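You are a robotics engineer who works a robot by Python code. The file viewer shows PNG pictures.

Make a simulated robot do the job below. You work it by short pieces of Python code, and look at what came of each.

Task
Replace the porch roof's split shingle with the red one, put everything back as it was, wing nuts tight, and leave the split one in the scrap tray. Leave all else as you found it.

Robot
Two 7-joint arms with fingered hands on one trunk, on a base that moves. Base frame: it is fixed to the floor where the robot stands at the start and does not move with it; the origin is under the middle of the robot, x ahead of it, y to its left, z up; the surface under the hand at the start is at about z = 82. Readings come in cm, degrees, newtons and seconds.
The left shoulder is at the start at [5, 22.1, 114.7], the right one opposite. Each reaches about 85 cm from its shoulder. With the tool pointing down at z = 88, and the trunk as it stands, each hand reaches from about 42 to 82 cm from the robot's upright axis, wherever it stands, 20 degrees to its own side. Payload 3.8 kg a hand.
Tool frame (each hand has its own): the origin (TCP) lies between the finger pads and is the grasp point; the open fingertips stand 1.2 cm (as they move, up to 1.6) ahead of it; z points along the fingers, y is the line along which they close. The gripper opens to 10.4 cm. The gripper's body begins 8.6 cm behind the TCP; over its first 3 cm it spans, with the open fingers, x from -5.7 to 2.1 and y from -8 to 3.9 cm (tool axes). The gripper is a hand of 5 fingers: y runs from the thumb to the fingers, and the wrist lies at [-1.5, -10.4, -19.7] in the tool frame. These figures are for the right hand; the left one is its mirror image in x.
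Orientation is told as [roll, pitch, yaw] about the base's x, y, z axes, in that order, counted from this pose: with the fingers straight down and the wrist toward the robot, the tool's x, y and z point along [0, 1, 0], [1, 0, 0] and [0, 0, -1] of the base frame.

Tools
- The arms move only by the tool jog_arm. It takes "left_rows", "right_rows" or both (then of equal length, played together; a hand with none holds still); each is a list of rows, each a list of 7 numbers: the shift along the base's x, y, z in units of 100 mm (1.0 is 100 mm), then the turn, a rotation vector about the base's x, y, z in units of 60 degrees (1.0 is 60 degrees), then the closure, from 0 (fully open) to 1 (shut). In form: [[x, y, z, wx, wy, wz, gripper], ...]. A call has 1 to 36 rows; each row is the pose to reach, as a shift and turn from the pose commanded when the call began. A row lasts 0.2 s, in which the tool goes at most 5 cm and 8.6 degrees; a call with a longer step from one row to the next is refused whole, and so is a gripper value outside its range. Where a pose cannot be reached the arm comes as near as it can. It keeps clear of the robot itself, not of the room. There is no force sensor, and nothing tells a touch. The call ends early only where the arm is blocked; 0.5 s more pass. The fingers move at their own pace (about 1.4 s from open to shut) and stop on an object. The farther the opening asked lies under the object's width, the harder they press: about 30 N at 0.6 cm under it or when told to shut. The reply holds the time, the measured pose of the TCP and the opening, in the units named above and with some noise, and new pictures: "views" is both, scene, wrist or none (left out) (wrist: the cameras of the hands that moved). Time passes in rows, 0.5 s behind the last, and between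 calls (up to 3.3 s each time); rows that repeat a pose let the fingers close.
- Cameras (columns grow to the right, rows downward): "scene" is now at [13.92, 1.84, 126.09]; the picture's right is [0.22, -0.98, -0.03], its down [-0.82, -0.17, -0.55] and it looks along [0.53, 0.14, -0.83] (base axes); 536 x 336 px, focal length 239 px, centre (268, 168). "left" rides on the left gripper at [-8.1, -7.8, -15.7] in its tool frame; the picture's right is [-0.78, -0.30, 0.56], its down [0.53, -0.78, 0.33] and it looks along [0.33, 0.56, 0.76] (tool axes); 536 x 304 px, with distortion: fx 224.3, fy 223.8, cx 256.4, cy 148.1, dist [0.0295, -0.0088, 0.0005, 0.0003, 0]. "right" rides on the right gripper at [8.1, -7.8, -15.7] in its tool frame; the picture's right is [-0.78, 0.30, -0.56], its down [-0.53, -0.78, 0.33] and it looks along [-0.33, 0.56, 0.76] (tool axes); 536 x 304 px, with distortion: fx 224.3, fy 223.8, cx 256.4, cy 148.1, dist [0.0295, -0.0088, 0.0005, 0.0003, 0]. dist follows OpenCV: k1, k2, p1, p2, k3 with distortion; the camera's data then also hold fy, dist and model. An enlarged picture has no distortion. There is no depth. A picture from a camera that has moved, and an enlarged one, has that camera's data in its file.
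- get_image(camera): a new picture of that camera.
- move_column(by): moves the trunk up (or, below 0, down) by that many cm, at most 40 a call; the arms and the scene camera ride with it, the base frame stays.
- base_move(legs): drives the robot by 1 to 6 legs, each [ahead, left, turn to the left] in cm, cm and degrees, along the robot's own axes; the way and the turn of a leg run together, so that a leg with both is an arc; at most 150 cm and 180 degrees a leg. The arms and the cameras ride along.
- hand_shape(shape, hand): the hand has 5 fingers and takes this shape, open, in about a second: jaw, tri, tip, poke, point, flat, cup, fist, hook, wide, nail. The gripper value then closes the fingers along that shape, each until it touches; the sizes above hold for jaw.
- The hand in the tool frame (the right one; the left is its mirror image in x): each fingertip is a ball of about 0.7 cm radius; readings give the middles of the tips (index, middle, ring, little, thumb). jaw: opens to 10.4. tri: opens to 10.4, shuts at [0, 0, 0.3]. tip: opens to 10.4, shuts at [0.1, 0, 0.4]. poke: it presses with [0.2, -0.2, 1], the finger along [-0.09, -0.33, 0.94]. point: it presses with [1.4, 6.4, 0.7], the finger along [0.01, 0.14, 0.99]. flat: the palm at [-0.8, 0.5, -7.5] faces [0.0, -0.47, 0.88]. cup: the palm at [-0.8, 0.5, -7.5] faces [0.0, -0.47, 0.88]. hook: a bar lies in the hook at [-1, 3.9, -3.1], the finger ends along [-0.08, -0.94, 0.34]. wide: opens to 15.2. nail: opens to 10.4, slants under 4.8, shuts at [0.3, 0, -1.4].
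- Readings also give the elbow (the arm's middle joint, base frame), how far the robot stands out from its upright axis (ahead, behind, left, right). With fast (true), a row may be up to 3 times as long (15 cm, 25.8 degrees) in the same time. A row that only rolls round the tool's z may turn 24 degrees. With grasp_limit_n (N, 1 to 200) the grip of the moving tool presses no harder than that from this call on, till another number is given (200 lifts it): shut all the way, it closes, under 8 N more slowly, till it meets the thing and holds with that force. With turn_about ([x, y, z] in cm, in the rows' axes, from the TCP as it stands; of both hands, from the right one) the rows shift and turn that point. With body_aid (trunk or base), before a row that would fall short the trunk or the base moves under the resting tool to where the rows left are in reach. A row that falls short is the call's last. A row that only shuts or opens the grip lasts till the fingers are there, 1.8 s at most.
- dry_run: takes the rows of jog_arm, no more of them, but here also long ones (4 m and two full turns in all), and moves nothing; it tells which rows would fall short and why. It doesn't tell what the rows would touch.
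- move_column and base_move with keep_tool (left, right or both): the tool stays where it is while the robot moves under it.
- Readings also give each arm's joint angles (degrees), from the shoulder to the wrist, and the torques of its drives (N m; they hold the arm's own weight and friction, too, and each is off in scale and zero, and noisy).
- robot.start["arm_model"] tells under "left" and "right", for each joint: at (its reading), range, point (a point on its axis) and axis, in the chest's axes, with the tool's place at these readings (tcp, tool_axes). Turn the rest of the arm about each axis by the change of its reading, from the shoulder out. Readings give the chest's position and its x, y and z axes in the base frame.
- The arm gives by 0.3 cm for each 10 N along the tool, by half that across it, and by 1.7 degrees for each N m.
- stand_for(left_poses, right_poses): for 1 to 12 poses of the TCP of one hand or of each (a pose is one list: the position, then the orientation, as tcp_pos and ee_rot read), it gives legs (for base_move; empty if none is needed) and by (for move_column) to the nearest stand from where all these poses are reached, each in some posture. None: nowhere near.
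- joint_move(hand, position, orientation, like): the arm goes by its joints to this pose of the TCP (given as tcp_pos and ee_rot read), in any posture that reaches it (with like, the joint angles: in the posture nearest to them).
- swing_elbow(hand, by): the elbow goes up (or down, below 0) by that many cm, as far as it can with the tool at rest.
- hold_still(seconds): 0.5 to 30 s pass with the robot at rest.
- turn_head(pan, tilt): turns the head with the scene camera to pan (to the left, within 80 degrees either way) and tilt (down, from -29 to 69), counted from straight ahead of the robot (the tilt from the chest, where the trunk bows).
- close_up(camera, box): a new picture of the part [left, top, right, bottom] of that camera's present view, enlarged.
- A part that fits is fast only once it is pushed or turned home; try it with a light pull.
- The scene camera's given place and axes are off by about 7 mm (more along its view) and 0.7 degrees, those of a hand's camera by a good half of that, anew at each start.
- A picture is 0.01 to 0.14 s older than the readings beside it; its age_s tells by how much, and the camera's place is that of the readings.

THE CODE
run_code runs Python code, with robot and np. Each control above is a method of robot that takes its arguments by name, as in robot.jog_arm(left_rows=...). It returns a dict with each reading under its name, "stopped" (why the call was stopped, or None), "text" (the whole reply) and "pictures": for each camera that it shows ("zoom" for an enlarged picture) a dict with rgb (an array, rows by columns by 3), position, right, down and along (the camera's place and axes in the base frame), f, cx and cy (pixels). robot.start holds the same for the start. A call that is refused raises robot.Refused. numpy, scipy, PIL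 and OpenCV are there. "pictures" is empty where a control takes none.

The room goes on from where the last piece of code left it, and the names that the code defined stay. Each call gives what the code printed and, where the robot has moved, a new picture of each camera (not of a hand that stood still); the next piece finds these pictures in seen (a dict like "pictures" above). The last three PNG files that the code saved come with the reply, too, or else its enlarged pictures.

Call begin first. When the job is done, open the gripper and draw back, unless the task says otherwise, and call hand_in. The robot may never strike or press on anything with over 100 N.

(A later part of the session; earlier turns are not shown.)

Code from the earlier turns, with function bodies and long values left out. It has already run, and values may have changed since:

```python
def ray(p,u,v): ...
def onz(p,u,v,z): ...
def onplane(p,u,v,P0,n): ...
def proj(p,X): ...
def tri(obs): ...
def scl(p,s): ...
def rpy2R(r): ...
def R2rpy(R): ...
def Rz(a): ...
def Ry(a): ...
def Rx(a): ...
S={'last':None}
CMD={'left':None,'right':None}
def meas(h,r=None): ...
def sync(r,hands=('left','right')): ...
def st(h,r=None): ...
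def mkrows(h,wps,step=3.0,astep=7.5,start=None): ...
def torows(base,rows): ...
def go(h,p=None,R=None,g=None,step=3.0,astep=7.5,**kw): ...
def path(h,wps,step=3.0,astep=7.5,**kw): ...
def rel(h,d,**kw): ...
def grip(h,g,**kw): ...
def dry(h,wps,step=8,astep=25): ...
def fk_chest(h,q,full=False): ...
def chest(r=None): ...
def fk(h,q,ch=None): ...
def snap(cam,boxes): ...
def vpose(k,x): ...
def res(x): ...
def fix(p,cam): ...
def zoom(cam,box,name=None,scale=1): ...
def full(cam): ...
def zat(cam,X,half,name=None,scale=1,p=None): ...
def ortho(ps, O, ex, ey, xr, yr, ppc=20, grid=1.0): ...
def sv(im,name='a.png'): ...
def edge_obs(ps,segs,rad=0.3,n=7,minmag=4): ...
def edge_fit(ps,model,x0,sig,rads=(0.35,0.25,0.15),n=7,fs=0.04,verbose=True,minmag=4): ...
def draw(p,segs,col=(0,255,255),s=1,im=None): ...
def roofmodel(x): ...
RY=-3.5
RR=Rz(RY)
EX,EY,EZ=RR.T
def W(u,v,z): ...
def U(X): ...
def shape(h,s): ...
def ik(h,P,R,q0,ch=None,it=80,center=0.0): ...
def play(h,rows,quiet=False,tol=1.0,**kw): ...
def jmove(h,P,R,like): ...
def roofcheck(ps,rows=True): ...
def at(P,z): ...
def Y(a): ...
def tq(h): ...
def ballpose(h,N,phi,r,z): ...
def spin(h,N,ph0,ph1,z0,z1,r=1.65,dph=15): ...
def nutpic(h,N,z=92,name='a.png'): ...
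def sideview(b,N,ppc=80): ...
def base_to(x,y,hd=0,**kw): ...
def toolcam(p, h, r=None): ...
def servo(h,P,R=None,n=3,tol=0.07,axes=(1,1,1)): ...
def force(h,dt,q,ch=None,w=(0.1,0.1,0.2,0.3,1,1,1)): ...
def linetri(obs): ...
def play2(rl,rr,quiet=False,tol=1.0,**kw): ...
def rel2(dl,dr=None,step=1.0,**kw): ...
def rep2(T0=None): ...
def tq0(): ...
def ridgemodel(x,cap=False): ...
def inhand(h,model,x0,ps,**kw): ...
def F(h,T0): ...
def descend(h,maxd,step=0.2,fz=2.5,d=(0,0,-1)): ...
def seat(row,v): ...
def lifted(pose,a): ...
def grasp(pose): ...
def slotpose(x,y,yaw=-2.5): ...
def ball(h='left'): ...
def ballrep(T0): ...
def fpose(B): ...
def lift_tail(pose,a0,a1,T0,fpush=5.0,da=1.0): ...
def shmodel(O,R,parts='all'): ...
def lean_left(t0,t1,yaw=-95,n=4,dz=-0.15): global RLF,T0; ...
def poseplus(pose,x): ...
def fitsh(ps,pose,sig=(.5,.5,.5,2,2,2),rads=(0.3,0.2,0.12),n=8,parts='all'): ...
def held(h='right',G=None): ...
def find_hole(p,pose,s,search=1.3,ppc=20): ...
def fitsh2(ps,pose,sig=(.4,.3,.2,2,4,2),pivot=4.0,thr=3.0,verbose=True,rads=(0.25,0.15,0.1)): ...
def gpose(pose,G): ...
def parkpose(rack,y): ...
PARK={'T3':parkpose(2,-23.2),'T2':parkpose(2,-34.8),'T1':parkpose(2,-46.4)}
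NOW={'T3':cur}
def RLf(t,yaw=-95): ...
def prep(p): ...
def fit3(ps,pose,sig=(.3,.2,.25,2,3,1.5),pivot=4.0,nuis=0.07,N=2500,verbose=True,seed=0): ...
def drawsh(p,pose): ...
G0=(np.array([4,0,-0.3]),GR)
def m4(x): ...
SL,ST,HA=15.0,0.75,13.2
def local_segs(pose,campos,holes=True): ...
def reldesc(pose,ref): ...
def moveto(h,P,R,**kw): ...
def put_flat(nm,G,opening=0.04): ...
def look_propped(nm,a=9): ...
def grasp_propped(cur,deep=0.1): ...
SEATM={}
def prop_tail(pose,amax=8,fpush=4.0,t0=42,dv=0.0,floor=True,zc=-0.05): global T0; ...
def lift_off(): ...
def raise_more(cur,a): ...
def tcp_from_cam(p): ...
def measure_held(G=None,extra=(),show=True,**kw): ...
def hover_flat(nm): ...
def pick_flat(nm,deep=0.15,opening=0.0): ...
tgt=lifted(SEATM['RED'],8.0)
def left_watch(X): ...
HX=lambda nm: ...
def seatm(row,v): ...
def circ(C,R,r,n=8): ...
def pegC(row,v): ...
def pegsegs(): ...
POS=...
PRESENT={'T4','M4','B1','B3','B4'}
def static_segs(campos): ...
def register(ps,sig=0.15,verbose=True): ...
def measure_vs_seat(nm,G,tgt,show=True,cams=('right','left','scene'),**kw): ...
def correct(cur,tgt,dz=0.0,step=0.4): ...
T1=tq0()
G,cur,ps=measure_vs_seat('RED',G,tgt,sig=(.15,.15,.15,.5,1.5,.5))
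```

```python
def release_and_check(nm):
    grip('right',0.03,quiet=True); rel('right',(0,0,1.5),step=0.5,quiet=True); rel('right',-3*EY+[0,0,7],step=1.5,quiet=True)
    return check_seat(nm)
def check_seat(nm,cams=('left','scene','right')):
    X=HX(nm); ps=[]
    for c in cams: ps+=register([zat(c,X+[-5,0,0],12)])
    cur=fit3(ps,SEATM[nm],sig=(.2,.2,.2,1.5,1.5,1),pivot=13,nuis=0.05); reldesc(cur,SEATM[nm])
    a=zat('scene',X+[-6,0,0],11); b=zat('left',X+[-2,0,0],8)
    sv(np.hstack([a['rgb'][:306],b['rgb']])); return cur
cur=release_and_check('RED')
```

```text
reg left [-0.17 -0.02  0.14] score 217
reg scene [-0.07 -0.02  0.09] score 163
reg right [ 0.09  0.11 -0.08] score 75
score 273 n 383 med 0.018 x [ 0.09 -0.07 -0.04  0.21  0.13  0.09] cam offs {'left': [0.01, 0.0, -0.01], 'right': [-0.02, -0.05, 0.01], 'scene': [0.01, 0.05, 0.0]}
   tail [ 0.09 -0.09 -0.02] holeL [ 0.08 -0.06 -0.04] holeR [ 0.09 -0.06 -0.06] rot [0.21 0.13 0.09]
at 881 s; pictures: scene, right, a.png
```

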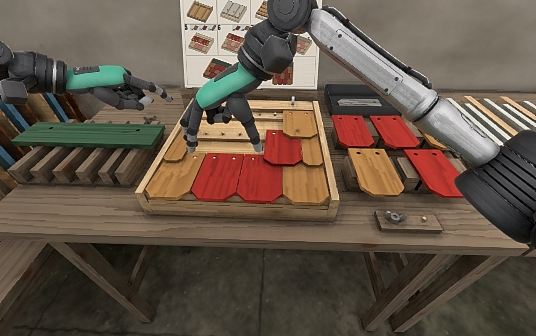

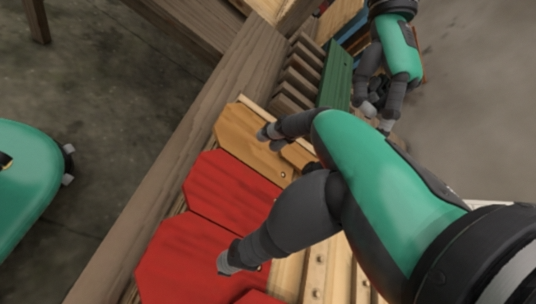

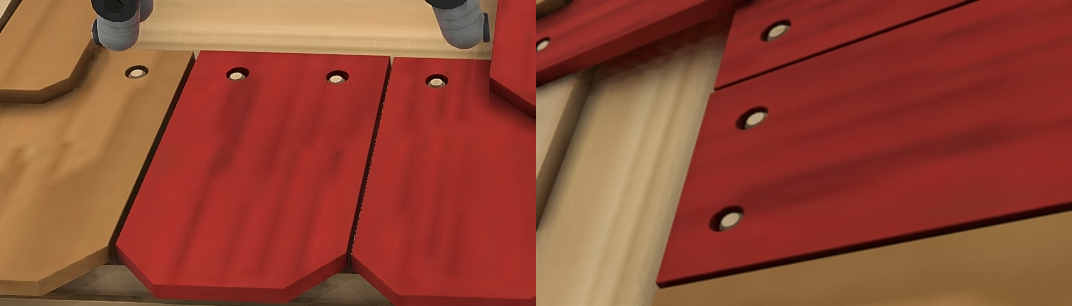

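```python
PRESENT.add('RED')
go('right',(38,-20,103),None,quiet=True); go('left',CMD['left'][0]+[0,0,4],None,quiet=True)
base_to(-6,0)
r=robot.turn_head(pan=-8,tilt=33); S['last']=r
nm='M2'; cur=hover_flat(nm); pick_flat(nm,deep=0.1,opening=0.03)
G,cur,ps=measure_held(G0,show=False)
r=robot.turn_head(pan=7,tilt=33); S['last']=r
for k in POS: SEATM[k]=seatm(*POS[k])
def aim(nm,a=8.3): O,R=lifted(SEATM[nm],a); return O-0.04*EX,R
def bring(nm,G):
    tgt=aim(nm); P,R=gpose(tgt,G)
    left_watch(HX(nm))
    path('right',[(at(CMD['right'][0],96),None),(at(P,96),R),(P+[0,0,1.7],None)],step=2); return tgt
tgt=bring(nm,G)
G,cur,ps=measure_vs_seat(nm,G,tgt)
```

```text
base [-5.94, 0.17, 0.2] None 
score 160 n 229 med 0.01 x [-0.04  0.04  0.04 -0.03 -0.02 -0.01] cam offs {'right': [0.04, -0.01, 0.04], 'scene': [-0.04, 0.01, -0.04]}
   tail [-0.04  0.04  0.03] holeL [-0.04  0.04  0.04] holeR [-0.04  0.04  0.04] rot [-0.03 -0.02 -0.01]
at [ 37.23 -37.93  87.54] want [ 37.35 -38.06  87.49]
   tq [8.91, 9.32, 5.53, -1.16, 0.43, 0.12, 0.03] tips [[0.92, 4.73, 0.47], [-0.88, 4.6, 0.39], [-2.52, -0.72, -6.28], [-3.62, -0.63, -6.81], [0.0, -5.1, 0.39]]
8.9
score 154 n 292 med 0.009 x [ 0.25 -0.23 -0.13 -0.1   0.37  0.38] cam offs {'right': [0.04, -0.03, 0.07], 'scene': [-0.03, 0.03, -0.07]}
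grip point [ 3.86  0.19 -0.21] rot dev [ 0.21 -0.51 -0.6 ]
left elbow [20.25, 41.9, 102.24]
right t 908.9 pos [46.68, 14.33, 92.11] rot [1.8, 0.0, 86.0] w 8.92 q [82.4, 4.1, -61.4, 70.6, 81.1, -75.6, -27.2] stopped None
reg right [-0.03 -0.07  0.26] score 78
reg left [-0.1   0.09  0.14] score 110
reg scene [ 0.01 -0.01  0.04] score 156
score 339 n 538 med 0.013 x [ 0.01  0.09 -0.1   0.1   2.77 -0.39] cam offs {'left': [-0.01, -0.03, 0.01], 'right': [0.0, 0.02, -0.02], 'scene': [0.01, 0.02, 0.01]}
   tail [0.15 0.02 1.61] holeL [-0.02 -0.05  1.04] holeR [-0.04 -0.05  1.05] rot [-0.01  2.59 -0.29]
grip point [ 3.9   0.24 -0.23] rot dev [ 0.19 -3.36 -0.38]
at 909 s; pictures: scene, right, left, a.png
```

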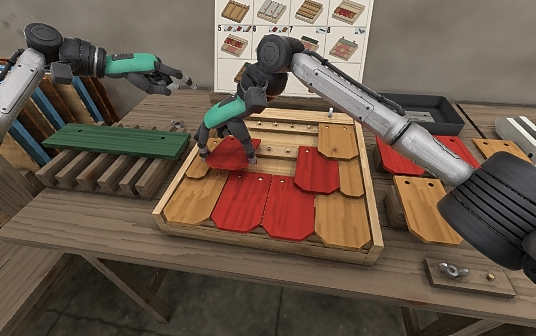

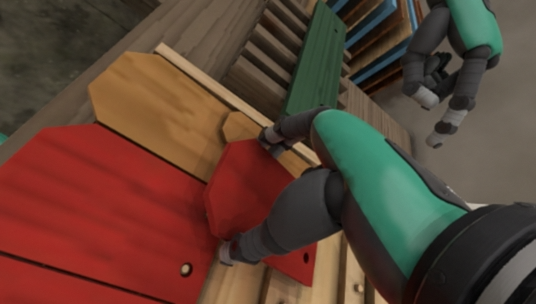

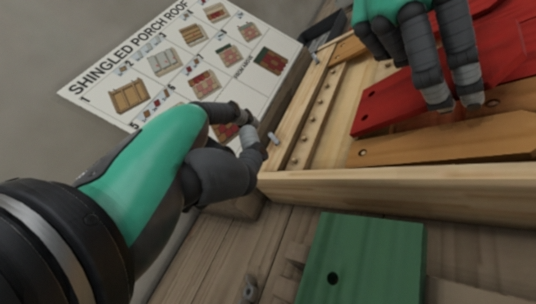

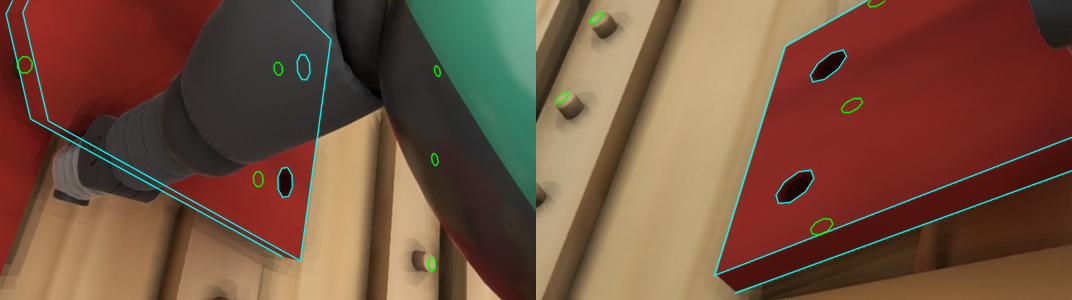

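```python
def holeoff(cur,tgt): return ((cur[0]+cur[1]@np.array([HA,0,-ST]))-(tgt[0]+tgt[1]@np.array([HA,0,-ST])))@RR
def seat_it(nm,G,cur,tgt):
    kw=dict(sig=(.15,.15,.15,.5,1.5,.5))
    correct(cur,tgt,0.62); G,cur,ps=measure_vs_seat(nm,G,tgt,**kw)
    correct(cur,tgt,0.55,step=0.2); T1=tq0()
    rel('right',(-0.03,0,-0.6),step=0.12,quiet=True); print('F',F('right',T1)@RR)
    G,cur,ps=measure_vs_seat(nm,G,tgt,**kw)
    for i in range(3):
        o=holeoff(cur,tgt)
        if o[2]<0.12: break
        print('nudge',o); rel('right',RR@np.array([-o[0]*1.2,-o[1]*1.2,0]),step=0.1,quiet=True)
        G,cur,ps=measure_vs_seat(nm,G,tgt,**kw)
    a=zat('left',HX(nm)+[0,0,0.5],4,'b.png')
    return G,cur
G,cur=seat_it(nm,G,cur,tgt)
```

```text
reg right [-0.01 -0.08  0.02] score 74
reg left [-0.09  0.05  0.13] score 107
reg scene [-0.05 -0.02  0.08] score 138
score 329 n 530 med 0.011 x [ 0.09  0.09 -0.06  0.08  0.21 -0.11] cam offs {'left': [-0.01, -0.02, -0.0], 'right': [0.01, 0.01, 0.01], 'scene': [0.0, 0.01, -0.01]}
   tail [-0.    0.03  0.74] holeL [-0.01 -0.04  0.68] holeR [-0.03 -0.04  0.68] rot [ 0.11  0.27 -0.3 ]
grip point [ 3.88  0.23 -0.19] rot dev [ 0.37 -3.31 -0.34]
F [-0.29 -0.34 -0.24]
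reg right [ 0.03 -0.11  0.09] score 78
reg left [-0.08  0.05  0.12] score 112
reg scene [ 0.03 -0.01  0.04] score 124
score 328 n 531 med 0.013 x [-0.    0.08 -0.07  0.08 -0.34 -0.12] cam offs {'left': [-0.01, -0.02, 0.01], 'right': [0.01, 0.02, -0.01], 'scene': [0.0, 0.01, 0.0]}
   tail [-0.04 -0.05 -0.06] holeL [-0.04 -0.01 -0.02] holeR [-0.02 -0.01 -0.03] rot [ 0.02 -0.14  0.18]
grip point [ 3.91  0.22 -0.22] rot dev [ 0.28 -2.85 -0.21]
at 912 s; pictures: scene, right, a.png, b.png
```

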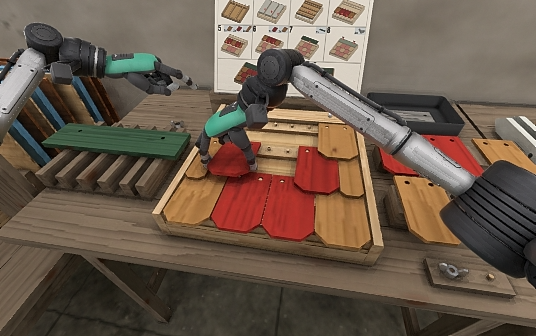

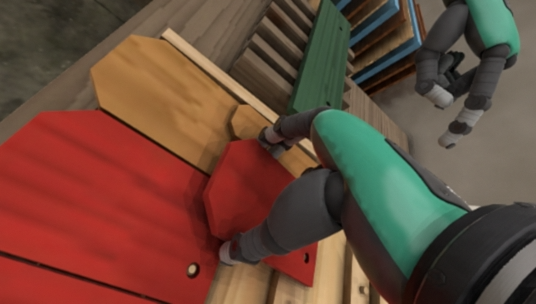

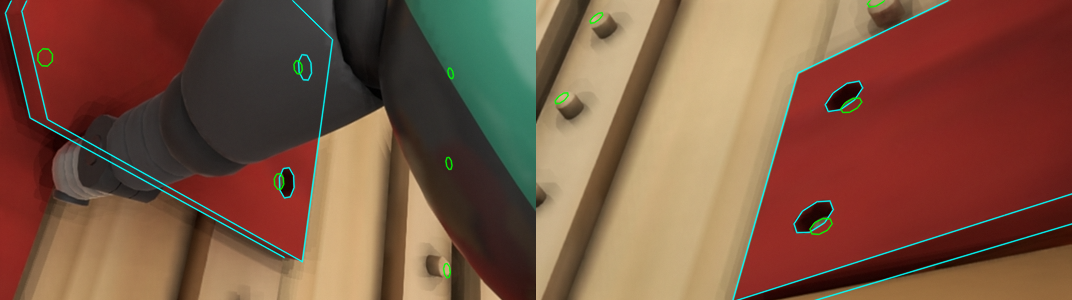

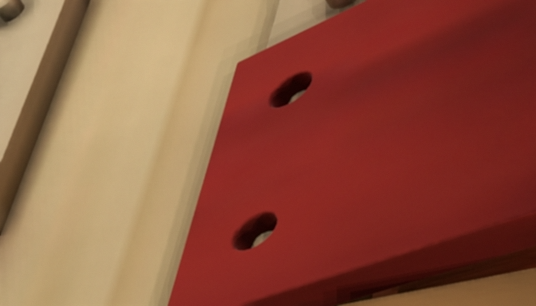

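```python
def lower_tail(cur,maxa=2.0):
    T1=tq0(); a=0
    while a<maxa:
        new=lifted(cur,-0.5); cur=correct(cur,new,0,step=0.1); a+=0.5; f=F('right',T1)
        if f[2]>1.8: break
    print('lowered',a,f); return cur
cur=lower_tail(cur); cur=release_and_check(nm)
```

```text
lowered 2.0 [-0.07  0.41  3.27]
reg left [-0.03  0.01  0.09] score 153
reg scene [-0.02 -0.01  0.07] score 101
reg right [ 0.07 -0.15  0.18] score 58
score 281 n 399 med 0.014 x [ 0.04 -0.06 -0.03  0.09  0.1   0.13] cam offs {'left': [-0.01, -0.03, 0.01], 'right': [-0.0, 0.02, -0.01], 'scene': [0.01, 0.01, 0.0]}
   tail [ 0.04 -0.09 -0.01] holeL [ 0.03 -0.06 -0.02] holeR [ 0.04 -0.06 -0.03] rot [0.09 0.1  0.13]
at 919 s; pictures: scene, right, a.png
```

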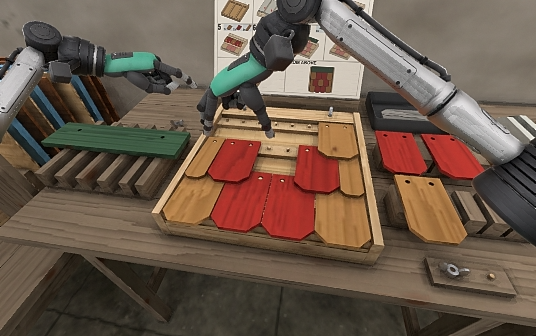

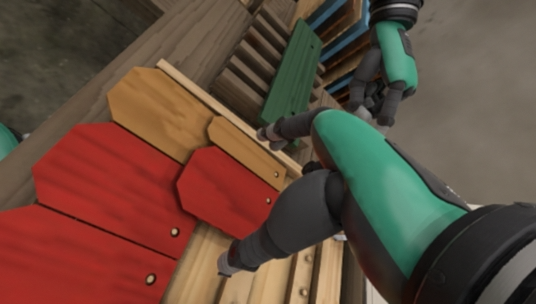

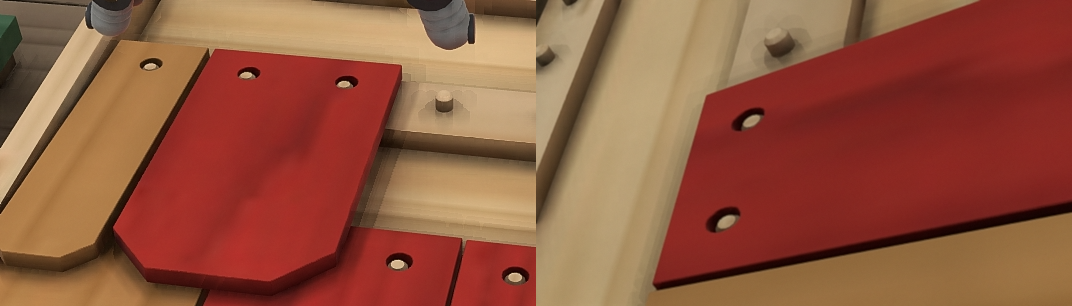

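```python
PRESENT.add('M2')
def fetch_and_seat(nm,pan0=-8,pan1=5,tilt=33):
    go('right',at(CMD['right'][0],101),None,quiet=True)
    r=robot.turn_head(pan=pan0,tilt=tilt); S['last']=r
    cur=hover_flat(nm); pick_flat(nm,deep=0.1,opening=0.03)
    G,cur,ps=measure_held(G0,show=False)
    r=robot.turn_head(pan=pan1,tilt=tilt); S['last']=r
    tgt=bring(nm,G)
    G,cur,ps=measure_vs_seat(nm,G,tgt)
    o=holeoff(cur,tgt); assert np.abs(o[:2]).max()<0.6 and 0.5<o[2]<2.5, o
    G,cur=seat_it(nm,G,cur,tgt); return G,cur,tgt
nm='M3'; G,cur,tgt=fetch_and_seat(nm)
```

```text
score 151 n 196 med 0.011 x [ 0.1   0.03 -0.03 -0.01  0.02  0.01] cam offs {'right': [0.03, -0.01, 0.01], 'scene': [-0.03, 0.01, -0.02]}
   tail [ 0.1   0.03 -0.03] holeL [ 0.1   0.03 -0.03] holeR [ 0.1   0.03 -0.03] rot [-0.01  0.02  0.01]
at [ 38.03 -24.09  87.39] want [ 37.94 -24.18  87.41]
   tq [10.72, 7.82, 5.39, 0.13, 0.25, 0.48, 0.04] tips [[0.84, 4.71, 0.34], [-0.84, 4.81, 0.37], [-2.5, -0.57, -6.39], [-3.7, -0.64, -6.93], [0.05, -5.12, 0.44]]
8.61
score 150 n 263 med 0.009 x [-0.18 -0.05  0.09 -0.12  3.1  -0.72] cam offs {'right': [0.01, 0.0, 0.03], 'scene': [-0.02, -0.0, -0.03]}
grip point [ 4.07  0.14 -0.41] rot dev [ 0.15 -3.09  0.8 ]
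left elbow [20.12, 41.47, 100.61]
right t 942.0 pos [46.38, 5.45, 92.1] rot [-0.7, -0.3, 87.1] w 8.58 q [77.6, 19.3, -57.4, 85.8, 83.2, -78.3, -30.3] stopped None
reg right [ 0.04 -0.04  0.18] score 127
reg left [ 0.1  -0.11 -0.08] score 219
reg scene [ 0.04 -0.02  0.06] score 228
score 306 n 500 med 0.01 x [ 0.09  0.05 -0.14 -0.24  0.41 -0.  ] cam offs {'left': [-0.03, -0.02, 0.01], 'right': [0.05, 0.01, -0.0], 'scene': [-0.02, 0.02, -0.01]}
   tail [0.26 0.13 1.64] holeL [0.24 0.09 1.56] holeR [0.23 0.09 1.58] rot [-0.21  0.31 -0.15]
grip point [ 4.15  0.19 -0.47] rot dev [ 0.42 -3.45  0.81]
reg right [0.17 0.05 0.27] score 114
reg left [ 0.09 -0.11 -0.08] score 226
reg scene [ 0.09 -0.02  0.01] score 194
score 301 n 512 med 0.009 x [ 0.01  0.11 -0.11  0.18  0.11  0.09] cam offs {'left': [0.04, -0.02, 0.04], 'right': [-0.05, 0.02, -0.07], 'scene': [0.01, -0.0, 0.02]}
   tail [-0.16 -0.07  0.6 ] holeL [-0.18 -0.09  0.51] holeR [-0.18 -0.09  0.52] rot [-0.06  0.36 -0.08]
grip point [ 4.14  0.2  -0.49] rot dev [ 0.29 -3.56  0.78]
F [ 0.    0.18 -0.75]
reg right [-0.01 -0.13  0.23] score 109
reg left [ 0.12 -0.12 -0.09] score 223
reg scene [ 0.12 -0.02 -0.01] score 177
score 312 n 492 med 0.012 x [ 0.07  0.08 -0.15 -0.37  0.29  0.07] cam offs {'left': [-0.02, -0.02, 0.02], 'right': [0.04, 0.01, -0.01], 'scene': [-0.02, 0.02, -0.01]}
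   tail [ 0.04 -0.01  0.  ] holeL [ 0.03 -0.01 -0.06] holeR [ 0.03 -0.01 -0.04] rot [-0.27  0.25 -0.03]
grip point [ 4.15  0.19 -0.47] rot dev [ 0.52 -3.79  0.66]
at 945 s; pictures: scene, right, left, a.png, b.png
```

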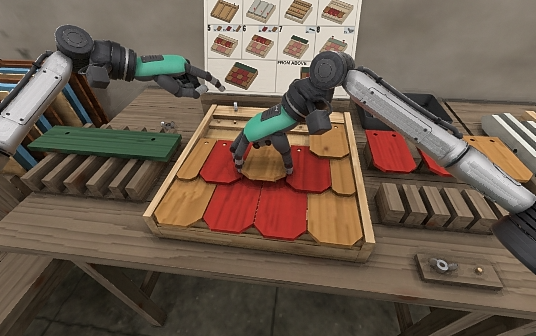

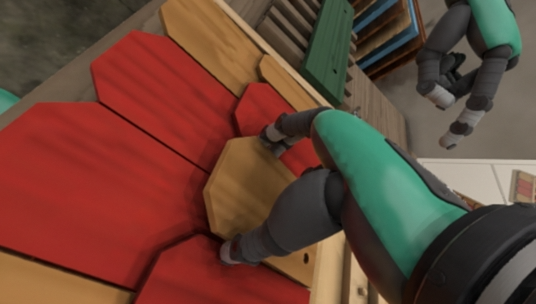

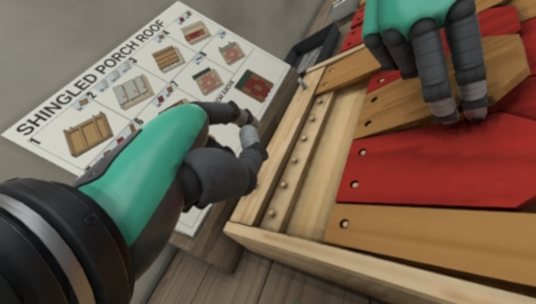

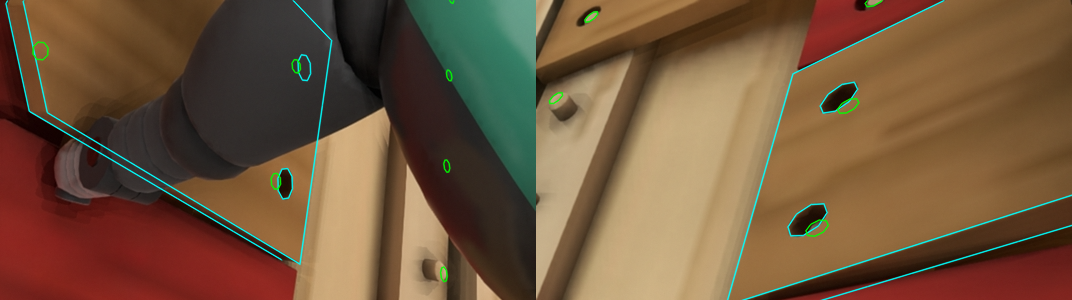

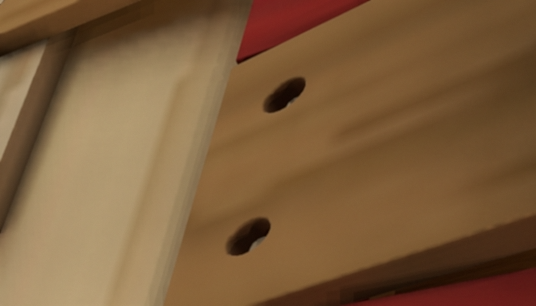

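```python
cur=lower_tail(cur); cur=release_and_check(nm)
```

```text
lowered 1.0 [0.18 0.61 2.25]
reg left [ 0.11 -0.11 -0.08] score 200
reg scene [ 0.09 -0.03  0.01] score 201
reg right [0.14 0.24 0.34] score 112
score 267 n 383 med 0.011 x [ 0.04 -0.06 -0.05 -0.13  0.04  0.44] cam offs {'left': [-0.02, -0.0, -0.0], 'right': [0.03, -0.08, -0.01], 'scene': [-0.01, 0.08, 0.01]}
   tail [ 0.04 -0.16 -0.04] holeL [ 0.02 -0.06 -0.05] holeR [ 0.05 -0.06 -0.05] rot [-0.13  0.04  0.44]
at 954 s; pictures: scene, right, a.png
```

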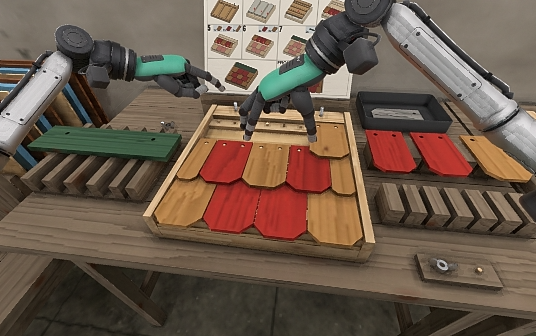

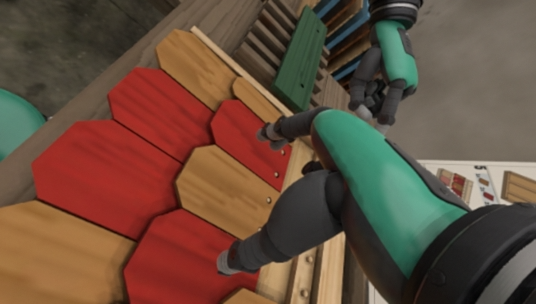

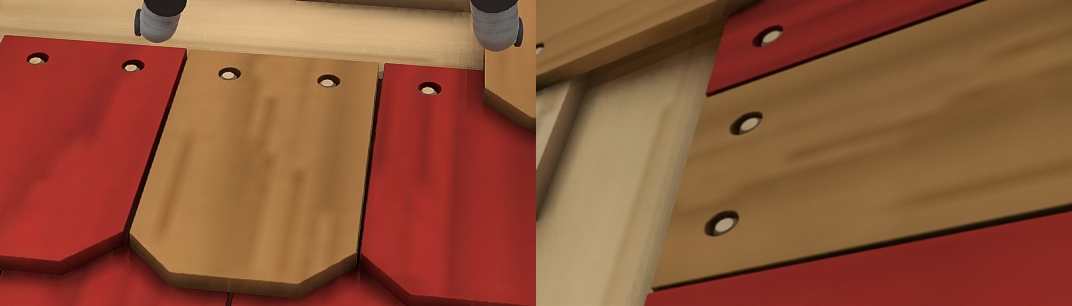

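```python
PRESENT.add('M3')
go('right',(44,-22,103),None,quiet=True); go('left',CMD['left'][0]+[-8,4,4],None,quiet=True)
base_to(5,0)
nm='T1'; G,cur,tgt=fetch_and_seat(nm,pan0=-25,pan1=10,tilt=30)
```

```text
base [4.88, -0.38, -0.1] None 
score 152 n 209 med 0.011 x [ 0.01 -0.08 -0.05 -0.04 -0.03 -0.02] cam offs {'right': [0.02, -0.01, 0.02], 'scene': [-0.02, 0.01, -0.03]}
   tail [ 0.01 -0.07 -0.06] holeL [ 0.01 -0.08 -0.05] holeR [ 0.01 -0.08 -0.05] rot [-0.04 -0.03 -0.02]
at [ 52.85 -46.5   87.51] want [ 52.85 -46.46  87.53]
   tq [11.75, 10.31, 5.25, 0.56, 0.51, 0.06, 0.07] tips [[0.84, 4.66, 0.39], [-0.83, 4.69, 0.48], [-2.51, -0.51, -6.44], [-3.67, -0.65, -7.01], [0.0, -5.15, 0.45]]
8.77
score 174 n 274 med 0.007 x [ 0.13 -0.08 -0.14  0.21  0.98 -0.37] cam offs {'right': [0.02, -0.02, 0.05], 'scene': [-0.02, 0.02, -0.06]}
grip point [ 3.93  0.17 -0.19] rot dev [-0.18 -1.02  0.26]
left elbow [31.12, 42.07, 102.84]
right t 996.2 pos [57.35, 18.38, 92.49] rot [1.2, 0.2, 86.7] w 8.68 q [89.9, -1.3, -71.1, 62.5, 89.0, -69.0, -27.8] stopped None
reg right [ 0.01 -0.12  0.03] score 42
reg left [-0.06 -0.01 -0.03] score 24
reg scene [ 0.03 -0.02  0.  ] score 103
score 326 n 549 med 0.009 x [ 0.09 -0.05 -0.18 -0.21  1.48 -0.33] cam offs {'left': [0.01, -0.01, 0.01], 'right': [-0.0, 0.01, 0.01], 'scene': [-0.01, -0.0, -0.02]}
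   tail [0.01 0.1  1.79] holeL [-0.05 -0.    1.52] holeR [-0.08 -0.    1.54] rot [-0.26  1.19 -0.44]
grip point [ 3.92  0.24 -0.16] rot dev [ 0.1  -2.38  0.53]
reg right [0.08 0.01 0.05] score 39
reg left [-0.09  0.   -0.01] score 20
reg scene [ 0.01 -0.02  0.04] score 98
score 338 n 541 med 0.009 x [-0.05  0.07 -0.01  0.07  0.01  0.06] cam offs {'left': [0.02, -0.01, 0.01], 'right': [-0.01, 0.01, 0.01], 'scene': [-0.01, -0.0, -0.02]}
   tail [ 0.11 -0.12  0.67] holeL [ 0.09 -0.09  0.62] holeR [ 0.1  -0.09  0.63] rot [-0.06  0.19  0.13]
grip point [ 3.91  0.25 -0.17] rot dev [ 0.09 -2.39  0.47]
F [ 0.17  0.61 -0.52]
reg right [ 0.1  -0.06  0.  ] score 41
reg left [0.38 0.   0.06] score 29
reg scene [ 0.04 -0.02 -0.01] score 89
score 277 n 474 med 0.017 x [ 0.07  0.05 -0.13  0.1  -0.49  0.35] cam offs {'left': [-0.03, 0.04, -0.06], 'right': [0.01, -0.02, 0.06], 'scene': [0.01, -0.02, 0.0]}
   tail [-0.04  0.08 -0.15] holeL [-0.02  0.18 -0.01] holeR [ 0.01  0.18 -0.04] rot [ 0.21 -0.59  0.43]
grip point [ 3.84  0.24 -0.11] rot dev [-0.21 -2.02  0.25]
at 999 s; pictures: scene, right, left, a.png, b.png
```

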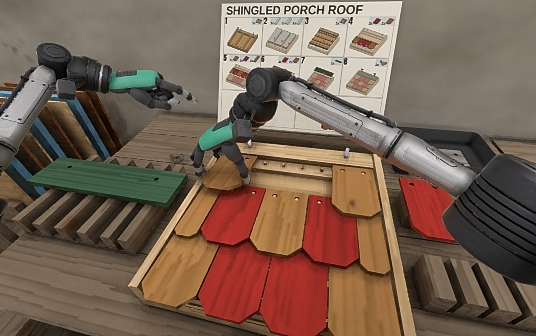

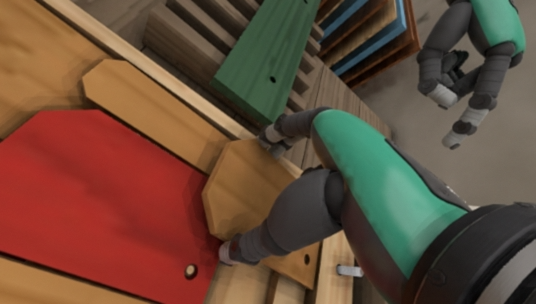

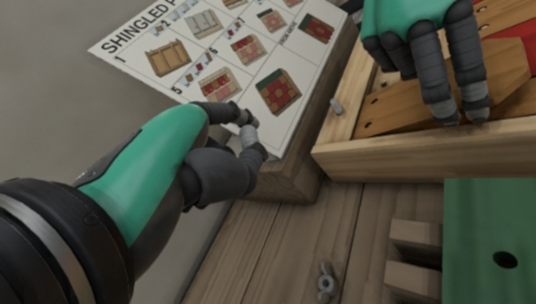

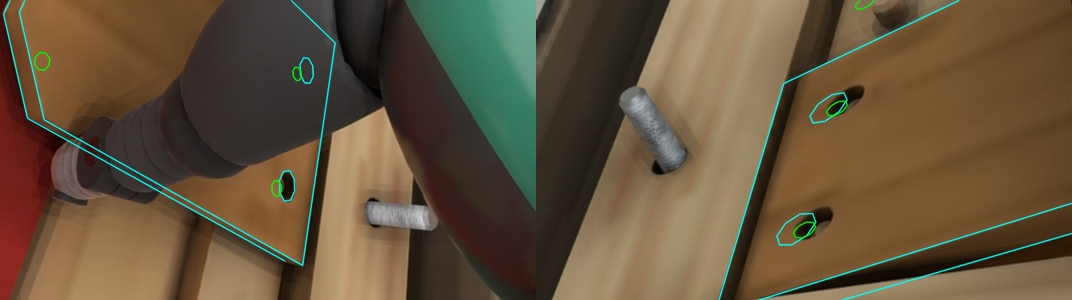

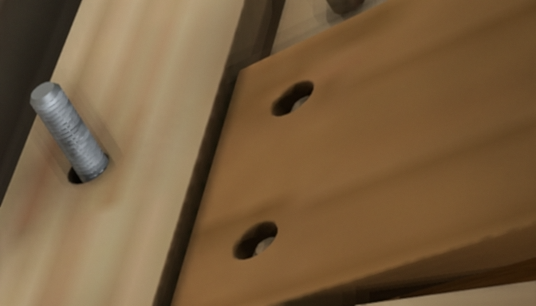

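```python
G,cur,ps=measure_vs_seat(nm,G,tgt,show=False,cams=('right','scene'),sig=(.15,.15,.15,.5,1.5,.5))
assert holeoff(cur,tgt)[2]<0.15
cur=lower_tail(cur)
def release_and_check(nm,cams=('scene','right')):
    grip('right',0.03,quiet=True); rel('right',(0,0,1.5),step=0.5,quiet=True); rel('right',-3*EY+[0,0,7],step=1.5,quiet=True)
    return check_seat(nm,cams)
cur=release_and_check(nm)
```

```text
reg right [ 0.1  -0.07  0.04] score 41
reg scene [ 0.05 -0.01 -0.01] score 89
score 207 n 293 med 0.009 x [-0.07  0.02  0.01 -0.59 -0.03 -0.01] cam offs {'right': [0.01, 0.01, 0.02], 'scene': [-0.01, -0.01, -0.02]}
   tail [-0.09  0.05 -0.06] holeL [-0.07  0.12  0.05] holeR [-0.04  0.12  0.06] rot [-0.19 -0.5   0.3 ]
grip point [ 3.92  0.25 -0.18] rot dev [ 0.19 -2.11  0.38]
lowered 2.0 [-0.55 -0.   -0.31]
reg scene [-0.02 -0.03  0.05] score 82
reg right [-0.01 -0.1   0.13] score 33
score 208 n 280 med 0.01 x [-0.06  0.1   0.01 -0.09  0.03  0.49] cam offs {'right': [-0.0, 0.01, 0.01], 'scene': [0.0, -0.01, -0.01]}
   tail [-0.06 -0.01  0.02] holeL [-0.08  0.1   0.01] holeR [-0.04  0.1   0.02] rot [-0.09  0.03  0.49]
at 1006 s; pictures: scene, right, a.png
```

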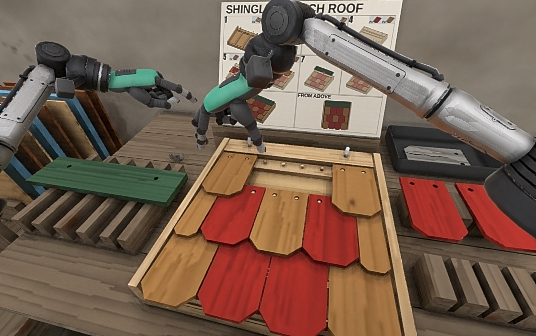

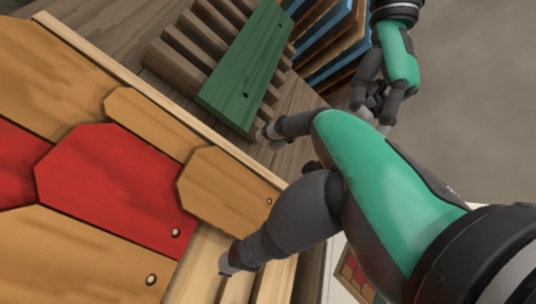

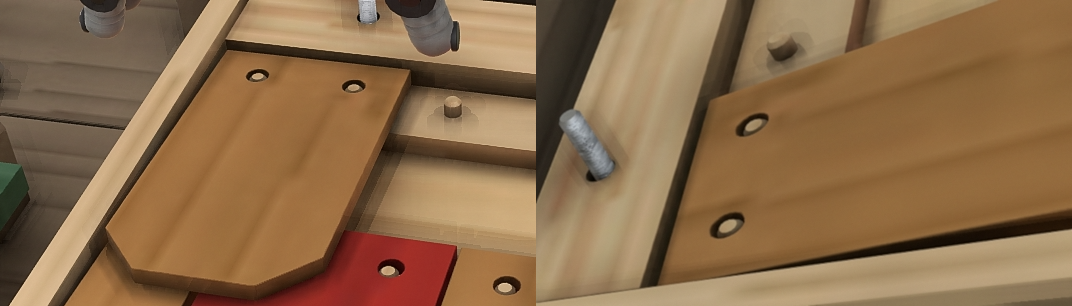

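```python
PRESENT.add('T1')
nm='T2'; G,cur,tgt=fetch_and_seat(nm,pan0=-20,pan1=5,tilt=30)
```

```text
score 171 n 229 med 0.008 x [-0.01 -0.   -0.02 -0.01  0.02  0.04] cam offs {'right': [0.04, -0.01, 0.03], 'scene': [-0.04, 0.01, -0.04]}
   tail [-0.01 -0.01 -0.01] holeL [-0.01  0.   -0.02] holeR [-0.01  0.   -0.02] rot [-0.01  0.02  0.04]
at [ 53.46 -34.87  87.56] want [ 53.48 -34.84  87.51]
   tq [12.34, 7.25, 5.82, 0.06, 0.46, 0.25, 0.05] tips [[0.86, 4.81, 0.39], [-0.84, 4.94, 0.39], [-2.48, -0.64, -6.44], [-3.79, -0.62, -6.94], [-0.05, -4.76, 0.26]]
8.32
score 159 n 273 med 0.009 x [ 0.15 -0.01 -0.08 -0.22  2.16  0.41] cam offs {'right': [0.05, 0.01, 0.05], 'scene': [-0.05, -0.01, -0.05]}
grip point [ 3.9  -0.08 -0.35] rot dev [ 0.23 -2.28 -0.43]
left elbow [30.55, 41.94, 100.84]
right t 1031.5 pos [56.85, 9.25, 92.21] rot [0.0, -0.2, 86.4] w 8.42 q [86.0, 16.6, -68.9, 81.8, 89.6, -70.6, -26.6] stopped None
reg right [ 0.18 -0.11  0.14] score 98
reg left [-0.01 -0.04  0.07] score 80
reg scene [-0.05 -0.02  0.09] score 177
score 305 n 519 med 0.014 x [ 0.03 -0.09 -0.12 -0.04 -0.14  0.38] cam offs {'left': [-0.01, -0.01, 0.01], 'right': [0.01, 0.02, 0.01], 'scene': [-0.01, -0.0, -0.01]}
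   tail [0.07 0.09 1.64] holeL [0.06 0.26 1.72] holeR [0.12 0.26 1.72] rot [-0.07 -0.36  0.75]
grip point [ 3.87 -0.06 -0.36] rot dev [ 0.32 -2.04 -0.91]
reg right [ 0.13 -0.09  0.03] score 87
reg left [-0.   -0.06  0.06] score 74
reg scene [-0.02 -0.01  0.08] score 158
score 299 n 516 med 0.014 x [ 0.01 -0.05 -0.04  0.1   0.14 -0.16] cam offs {'left': [0.01, -0.02, 0.03], 'right': [-0.0, 0.01, -0.02], 'scene': [-0.01, 0.01, -0.02]}
   tail [ 0.02 -0.1   0.65] holeL [ 0.   -0.17  0.57] holeR [-0.02 -0.17  0.57] rot [ 0.11  0.38 -0.31]
grip point [ 3.88 -0.05 -0.37] rot dev [ 0.29 -2.18 -0.81]
F [ 0.06  0.71 -0.68]
reg right [ 0.1  -0.14  0.06] score 90
reg left [-0.   -0.05  0.07] score 76
reg scene [-0.03 -0.02  0.09] score 142
score 299 n 510 med 0.014 x [ 0.01  0.06 -0.02  0.12  0.25 -0.09] cam offs {'left': [0.0, -0.01, -0.0], 'right': [0.0, 0.01, 0.02], 'scene': [-0.01, -0.0, -0.02]}
   tail [-0.01  0.06  0.04] holeL [ 0.01 -0.03  0.04] holeR [-0.03 -0.03  0.03] rot [ 0.27  0.03 -0.42]
grip point [ 3.82 -0.05 -0.35] rot dev [ 0.15 -2.34 -0.64]
at 1034 s; pictures: scene, right, left, a.png, b.png
```

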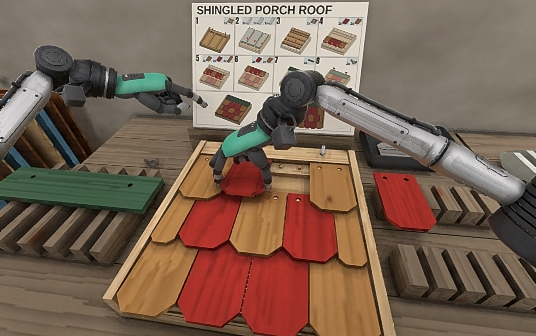

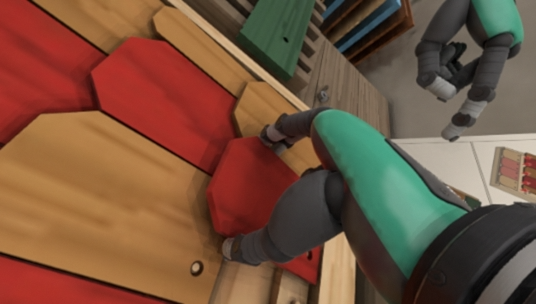

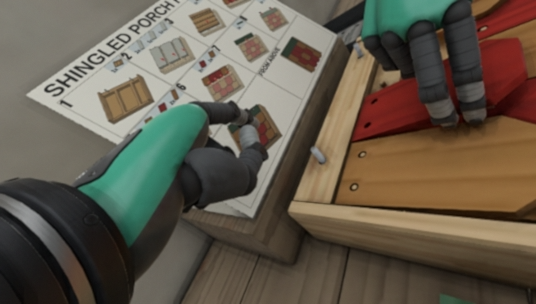

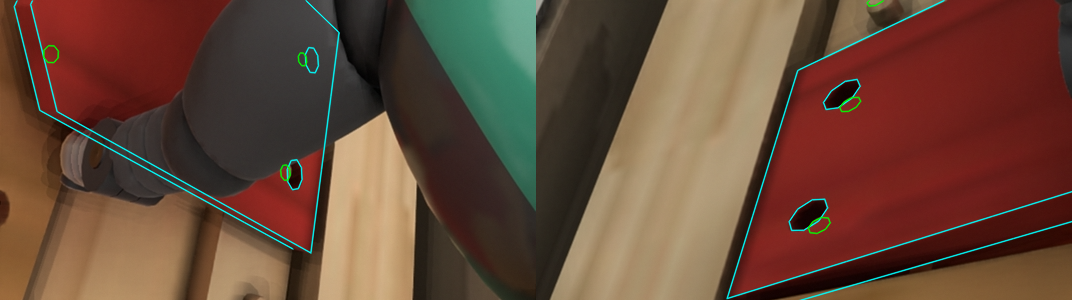

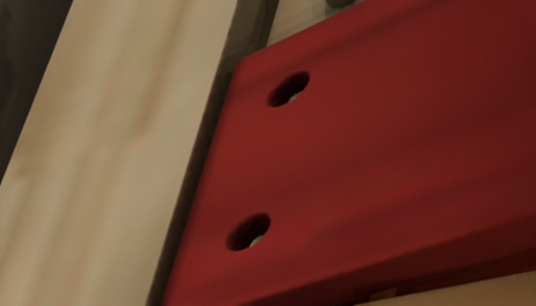

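```python
cur=lower_tail(cur); cur=release_and_check(nm,('left','scene','right'))
```

```text
lowered 1.5 [-0.71 -0.6   3.07]
reg left [ 0.02 -0.06  0.07] score 112
reg scene [-0.08 -0.01  0.12] score 176
reg right [ 0.   -0.05  0.23] score 109
score 288 n 423 med 0.013 x [ 0.07 -0.08 -0.03  0.04  0.08 -0.28] cam offs {'left': [-0.02, -0.02, -0.0], 'right': [0.02, -0.01, 0.01], 'scene': [0.01, 0.03, -0.01]}
   tail [ 0.07 -0.01 -0.02] holeL [ 0.08 -0.08 -0.04] holeR [ 0.05 -0.08 -0.04] rot [ 0.04  0.08 -0.28]
at 1048 s; pictures: scene, right, a.png
```

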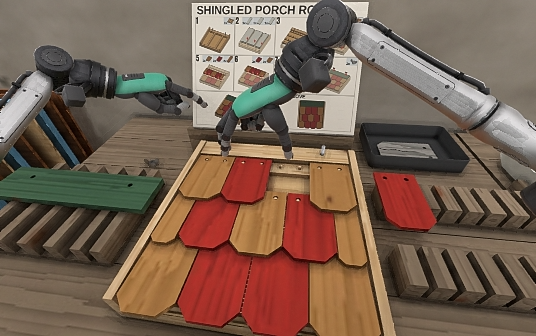

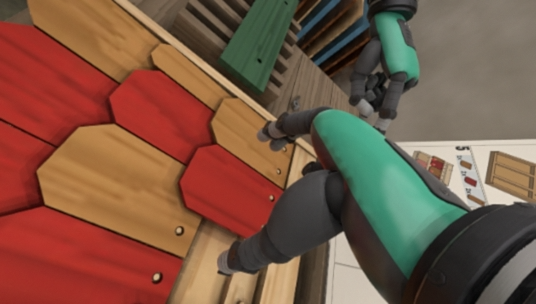

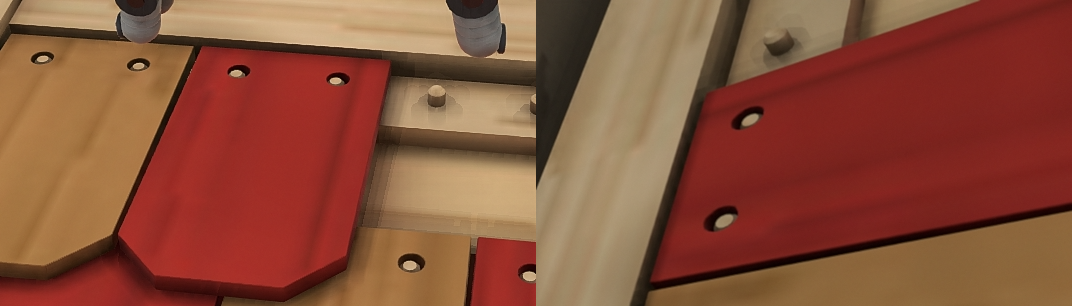

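```python
PRESENT.add('T2')
NOW['T3']=(PARK['T3'][0]+[0.1,-0.15,-0.06],PARK['T3'][1])
nm='T3'; G,cur,tgt=fetch_and_seat(nm,pan0=-12,pan1=0,tilt=30)
```

```text
score 153 n 253 med 0.011 x [-0.2  -0.1  -0.    0.13 -0.11 -0.56] cam offs {'right': [-0.03, -0.05, -0.01], 'scene': [0.03, 0.05, 0.01]}
   tail [-0.19 -0.07 -0.01] holeL [-0.17 -0.2   0.02] holeR [-0.21 -0.2   0.01] rot [ 0.13 -0.11 -0.56]
at [ 53.74 -23.51  87.43] want [ 53.74 -23.37  87.5 ]
   tq [13.55, 4.65, 5.74, 0.46, 0.33, 0.44, 0.06] tips [[0.87, 4.79, 0.39], [-0.91, 4.82, 0.41], [-2.52, -0.58, -6.36], [-3.58, -0.62, -6.98], [0.04, -4.94, 0.28]]
8.44
score 129 n 250 med 0.011 x [ 0.17  0.02  0.12 -0.3   2.15  0.52] cam offs {'right': [0.06, 0.03, 0.05], 'scene': [-0.06, -0.03, -0.05]}
grip point [ 3.87  0.08 -0.44] rot dev [ 0.35 -2.28 -0.47]
left elbow [31.08, 40.06, 99.42]
right t 1072.2 pos [56.27, 0.36, 92.15] rot [0.1, -0.2, 85.9] w 8.43 q [81.8, 31.0, -64.1, 92.9, 92.6, -73.7, -30.1] stopped None
reg right [0.12 0.02 0.18] score 122
reg left [-0.1   0.   -0.04] score 102
reg scene [ 0.04 -0.01  0.04] score 180
score 306 n 510 med 0.011 x [-0.09 -0.09 -0.15  0.34  0.51  0.14] cam offs {'left': [0.0, -0.01, 0.01], 'right': [0.0, 0.01, 0.0], 'scene': [-0.01, 0.0, -0.01]}
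   tail [-0.03  0.06  1.71] holeL [-0.05  0.08  1.63] holeR [-0.06  0.08  1.61] rot [0.3  0.39 0.06]
grip point [ 3.87  0.1  -0.42] rot dev [ 0.07 -2.76 -0.61]
reg right [ 0.12 -0.11  0.1 ] score 116
reg left [-0.13  0.04  0.  ] score 96
reg scene [ 0.04 -0.01  0.04] score 172
score 301 n 512 med 0.014 x [-0.11  0.03 -0.16  0.09  0.04 -0.01] cam offs {'left': [0.01, -0.0, -0.0], 'right': [-0.0, 0.0, 0.01], 'scene': [-0.01, 0.0, -0.01]}
   tail [-0.02  0.07  0.64] holeL [-0.01  0.06  0.66] holeR [-0.01  0.06  0.66] rot [-0.06 -0.1  -0.02]
grip point [ 3.85  0.1  -0.41] rot dev [-0.16 -2.77 -0.71]
F [-0.37  0.17  0.35]
reg right [0.06 0.05 0.02] score 108
reg left [-0.08 -0.02 -0.05] score 94
reg scene [ 0.03 -0.01  0.04] score 158
score 312 n 510 med 0.01 x [-0.09  0.27 -0.05 -0.21 -2.12 -0.04] cam offs {'left': [0.01, 0.01, -0.01], 'right': [-0.0, -0.01, 0.03], 'scene': [-0.01, -0.0, -0.02]}
   tail [-0.03 -0.04 -0.14] holeL [ 0.1  -0.03  0.36] holeR [ 0.1  -0.03  0.37] rot [-0.14 -2.26  0.04]
grip point [ 3.84  0.09 -0.38] rot dev [-0.   -0.55 -0.68]
nudge [ 0.1  -0.03  0.36]
reg right [ 0.14 -0.02  0.1 ] score 109
reg left [-0.14  0.05  0.02] score 94
reg scene [0.04 0.01 0.04] score 163
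score 313 n 512 med 0.013 x [-0.08 -0.02 -0.1   0.03  0.18 -0.02] cam offs {'left': [0.0, 0.02, -0.02], 'right': [-0.0, -0.01, 0.03], 'scene': [-0.0, -0.01, -0.01]}
   tail [-0.05 -0.03 -0.13] holeL [ 0.07 -0.02  0.35] holeR [ 0.08 -0.02  0.36] rot [-0.06 -2.17  0.03]
grip point [ 3.82  0.1  -0.37] rot dev [-0.07 -0.79 -0.78]
nudge [ 0.07 -0.02  0.36]
reg right [0.1  0.02 0.05] score 106
reg left [-0.11  0.03 -0.01] score 95
reg scene [ 0.06 -0.01  0.02] score 155
score 315 n 513 med 0.012 x [-0.1   0.05 -0.06 -0.06 -0.41 -0.07] cam offs {'left': [0.02, -0.0, 0.02], 'right': [-0.01, -0.0, -0.0], 'scene': [-0.01, 0.0, -0.01]}
   tail [-0.16 -0.03 -0.18] holeL [-0.03 -0.01  0.32] holeR [-0.02 -0.01  0.32] rot [-0.08 -2.22  0.09]
grip point [ 3.87  0.1  -0.43] rot dev [ 0.03 -0.25 -0.75]
nudge [-0.03 -0.01  0.32]
reg right [0.07 0.01 0.09] score 113
reg left [-0.13  0.03 -0.01] score 115
reg scene [ 0.05 -0.    0.03] score 166
score 287 n 499 med 0.012 x [-0.04  0.04 -0.13  0.06  2.18 -0.07] cam offs {'left': [0.01, -0.01, 0.01], 'right': [-0.0, 0.01, -0.0], 'scene': [-0.01, -0.0, -0.01]}
   tail [-0.12 -0.02 -0.04] holeL [-0.12 -0.01 -0.02] holeR [-0.12 -0.01 -0.02] rot [-0.07 -0.07  0.05]
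grip point [ 3.9   0.11 -0.46] rot dev [ 0.04 -2.33 -0.68]
at 1076 s; pictures: scene, right, left, a.png, b.png
```

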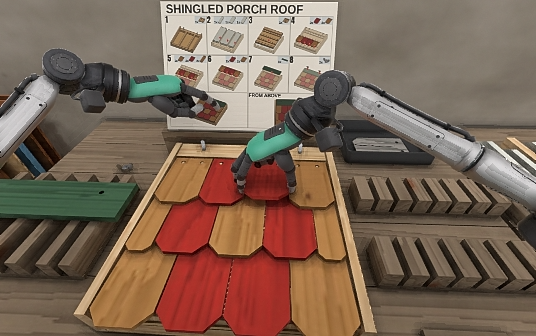

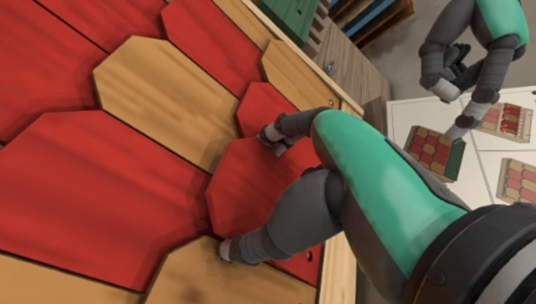

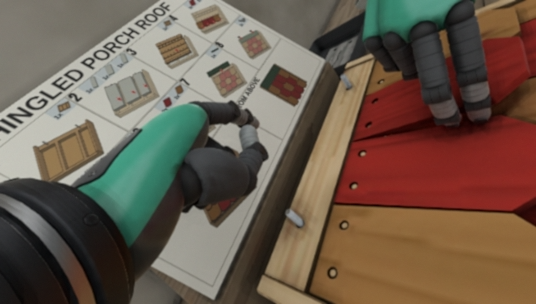

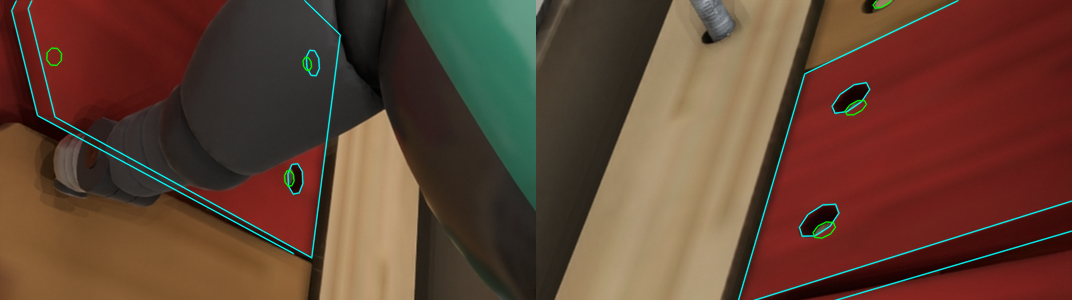

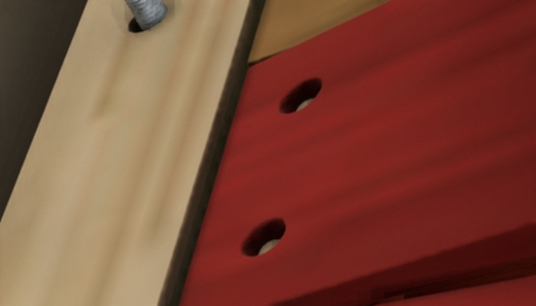

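```python
cur=lower_tail(cur); cur=release_and_check(nm,('left','scene','right'))
PRESENT.add('T3')
go('right',(52,-26,108),Y(20),quiet=True); go('left',(54,34,106),Y(RY),quiet=True)
r=robot.turn_head(pan=3,tilt=38); S['last']=r
p=full('scene'); ps=[zat('scene',W(u,v,89),11,p=p) for u in (-32,-21,-9) for v in (9,-9)]
im=ortho(ps,W(0,0,89.0),EX,EY,(-40,3),(-20.5,20.5),ppc=20,grid=4); sv(im,'b.png')
```

```text
lowered 1.5 [0.14 0.03 2.89]
reg left [-0.11  0.03 -0.01] score 121
reg scene [ 0.07 -0.01  0.02] score 201
reg right [ 0.07 -0.13  0.26] score 119
score 269 n 367 med 0.026 x [-0.08 -0.05 -0.   -0.38  0.13  0.72] cam offs {'left': [-0.01, -0.01, 0.0], 'right': [0.03, -0.0, 0.0], 'scene': [-0.02, 0.01, -0.01]}
   tail [-0.08 -0.21  0.04] holeL [-0.11 -0.05 -0.01] holeR [-0.05 -0.05  0.02] rot [-0.38  0.13  0.72]
at 1088 s; pictures: scene, right, left, a.png, b.png
```

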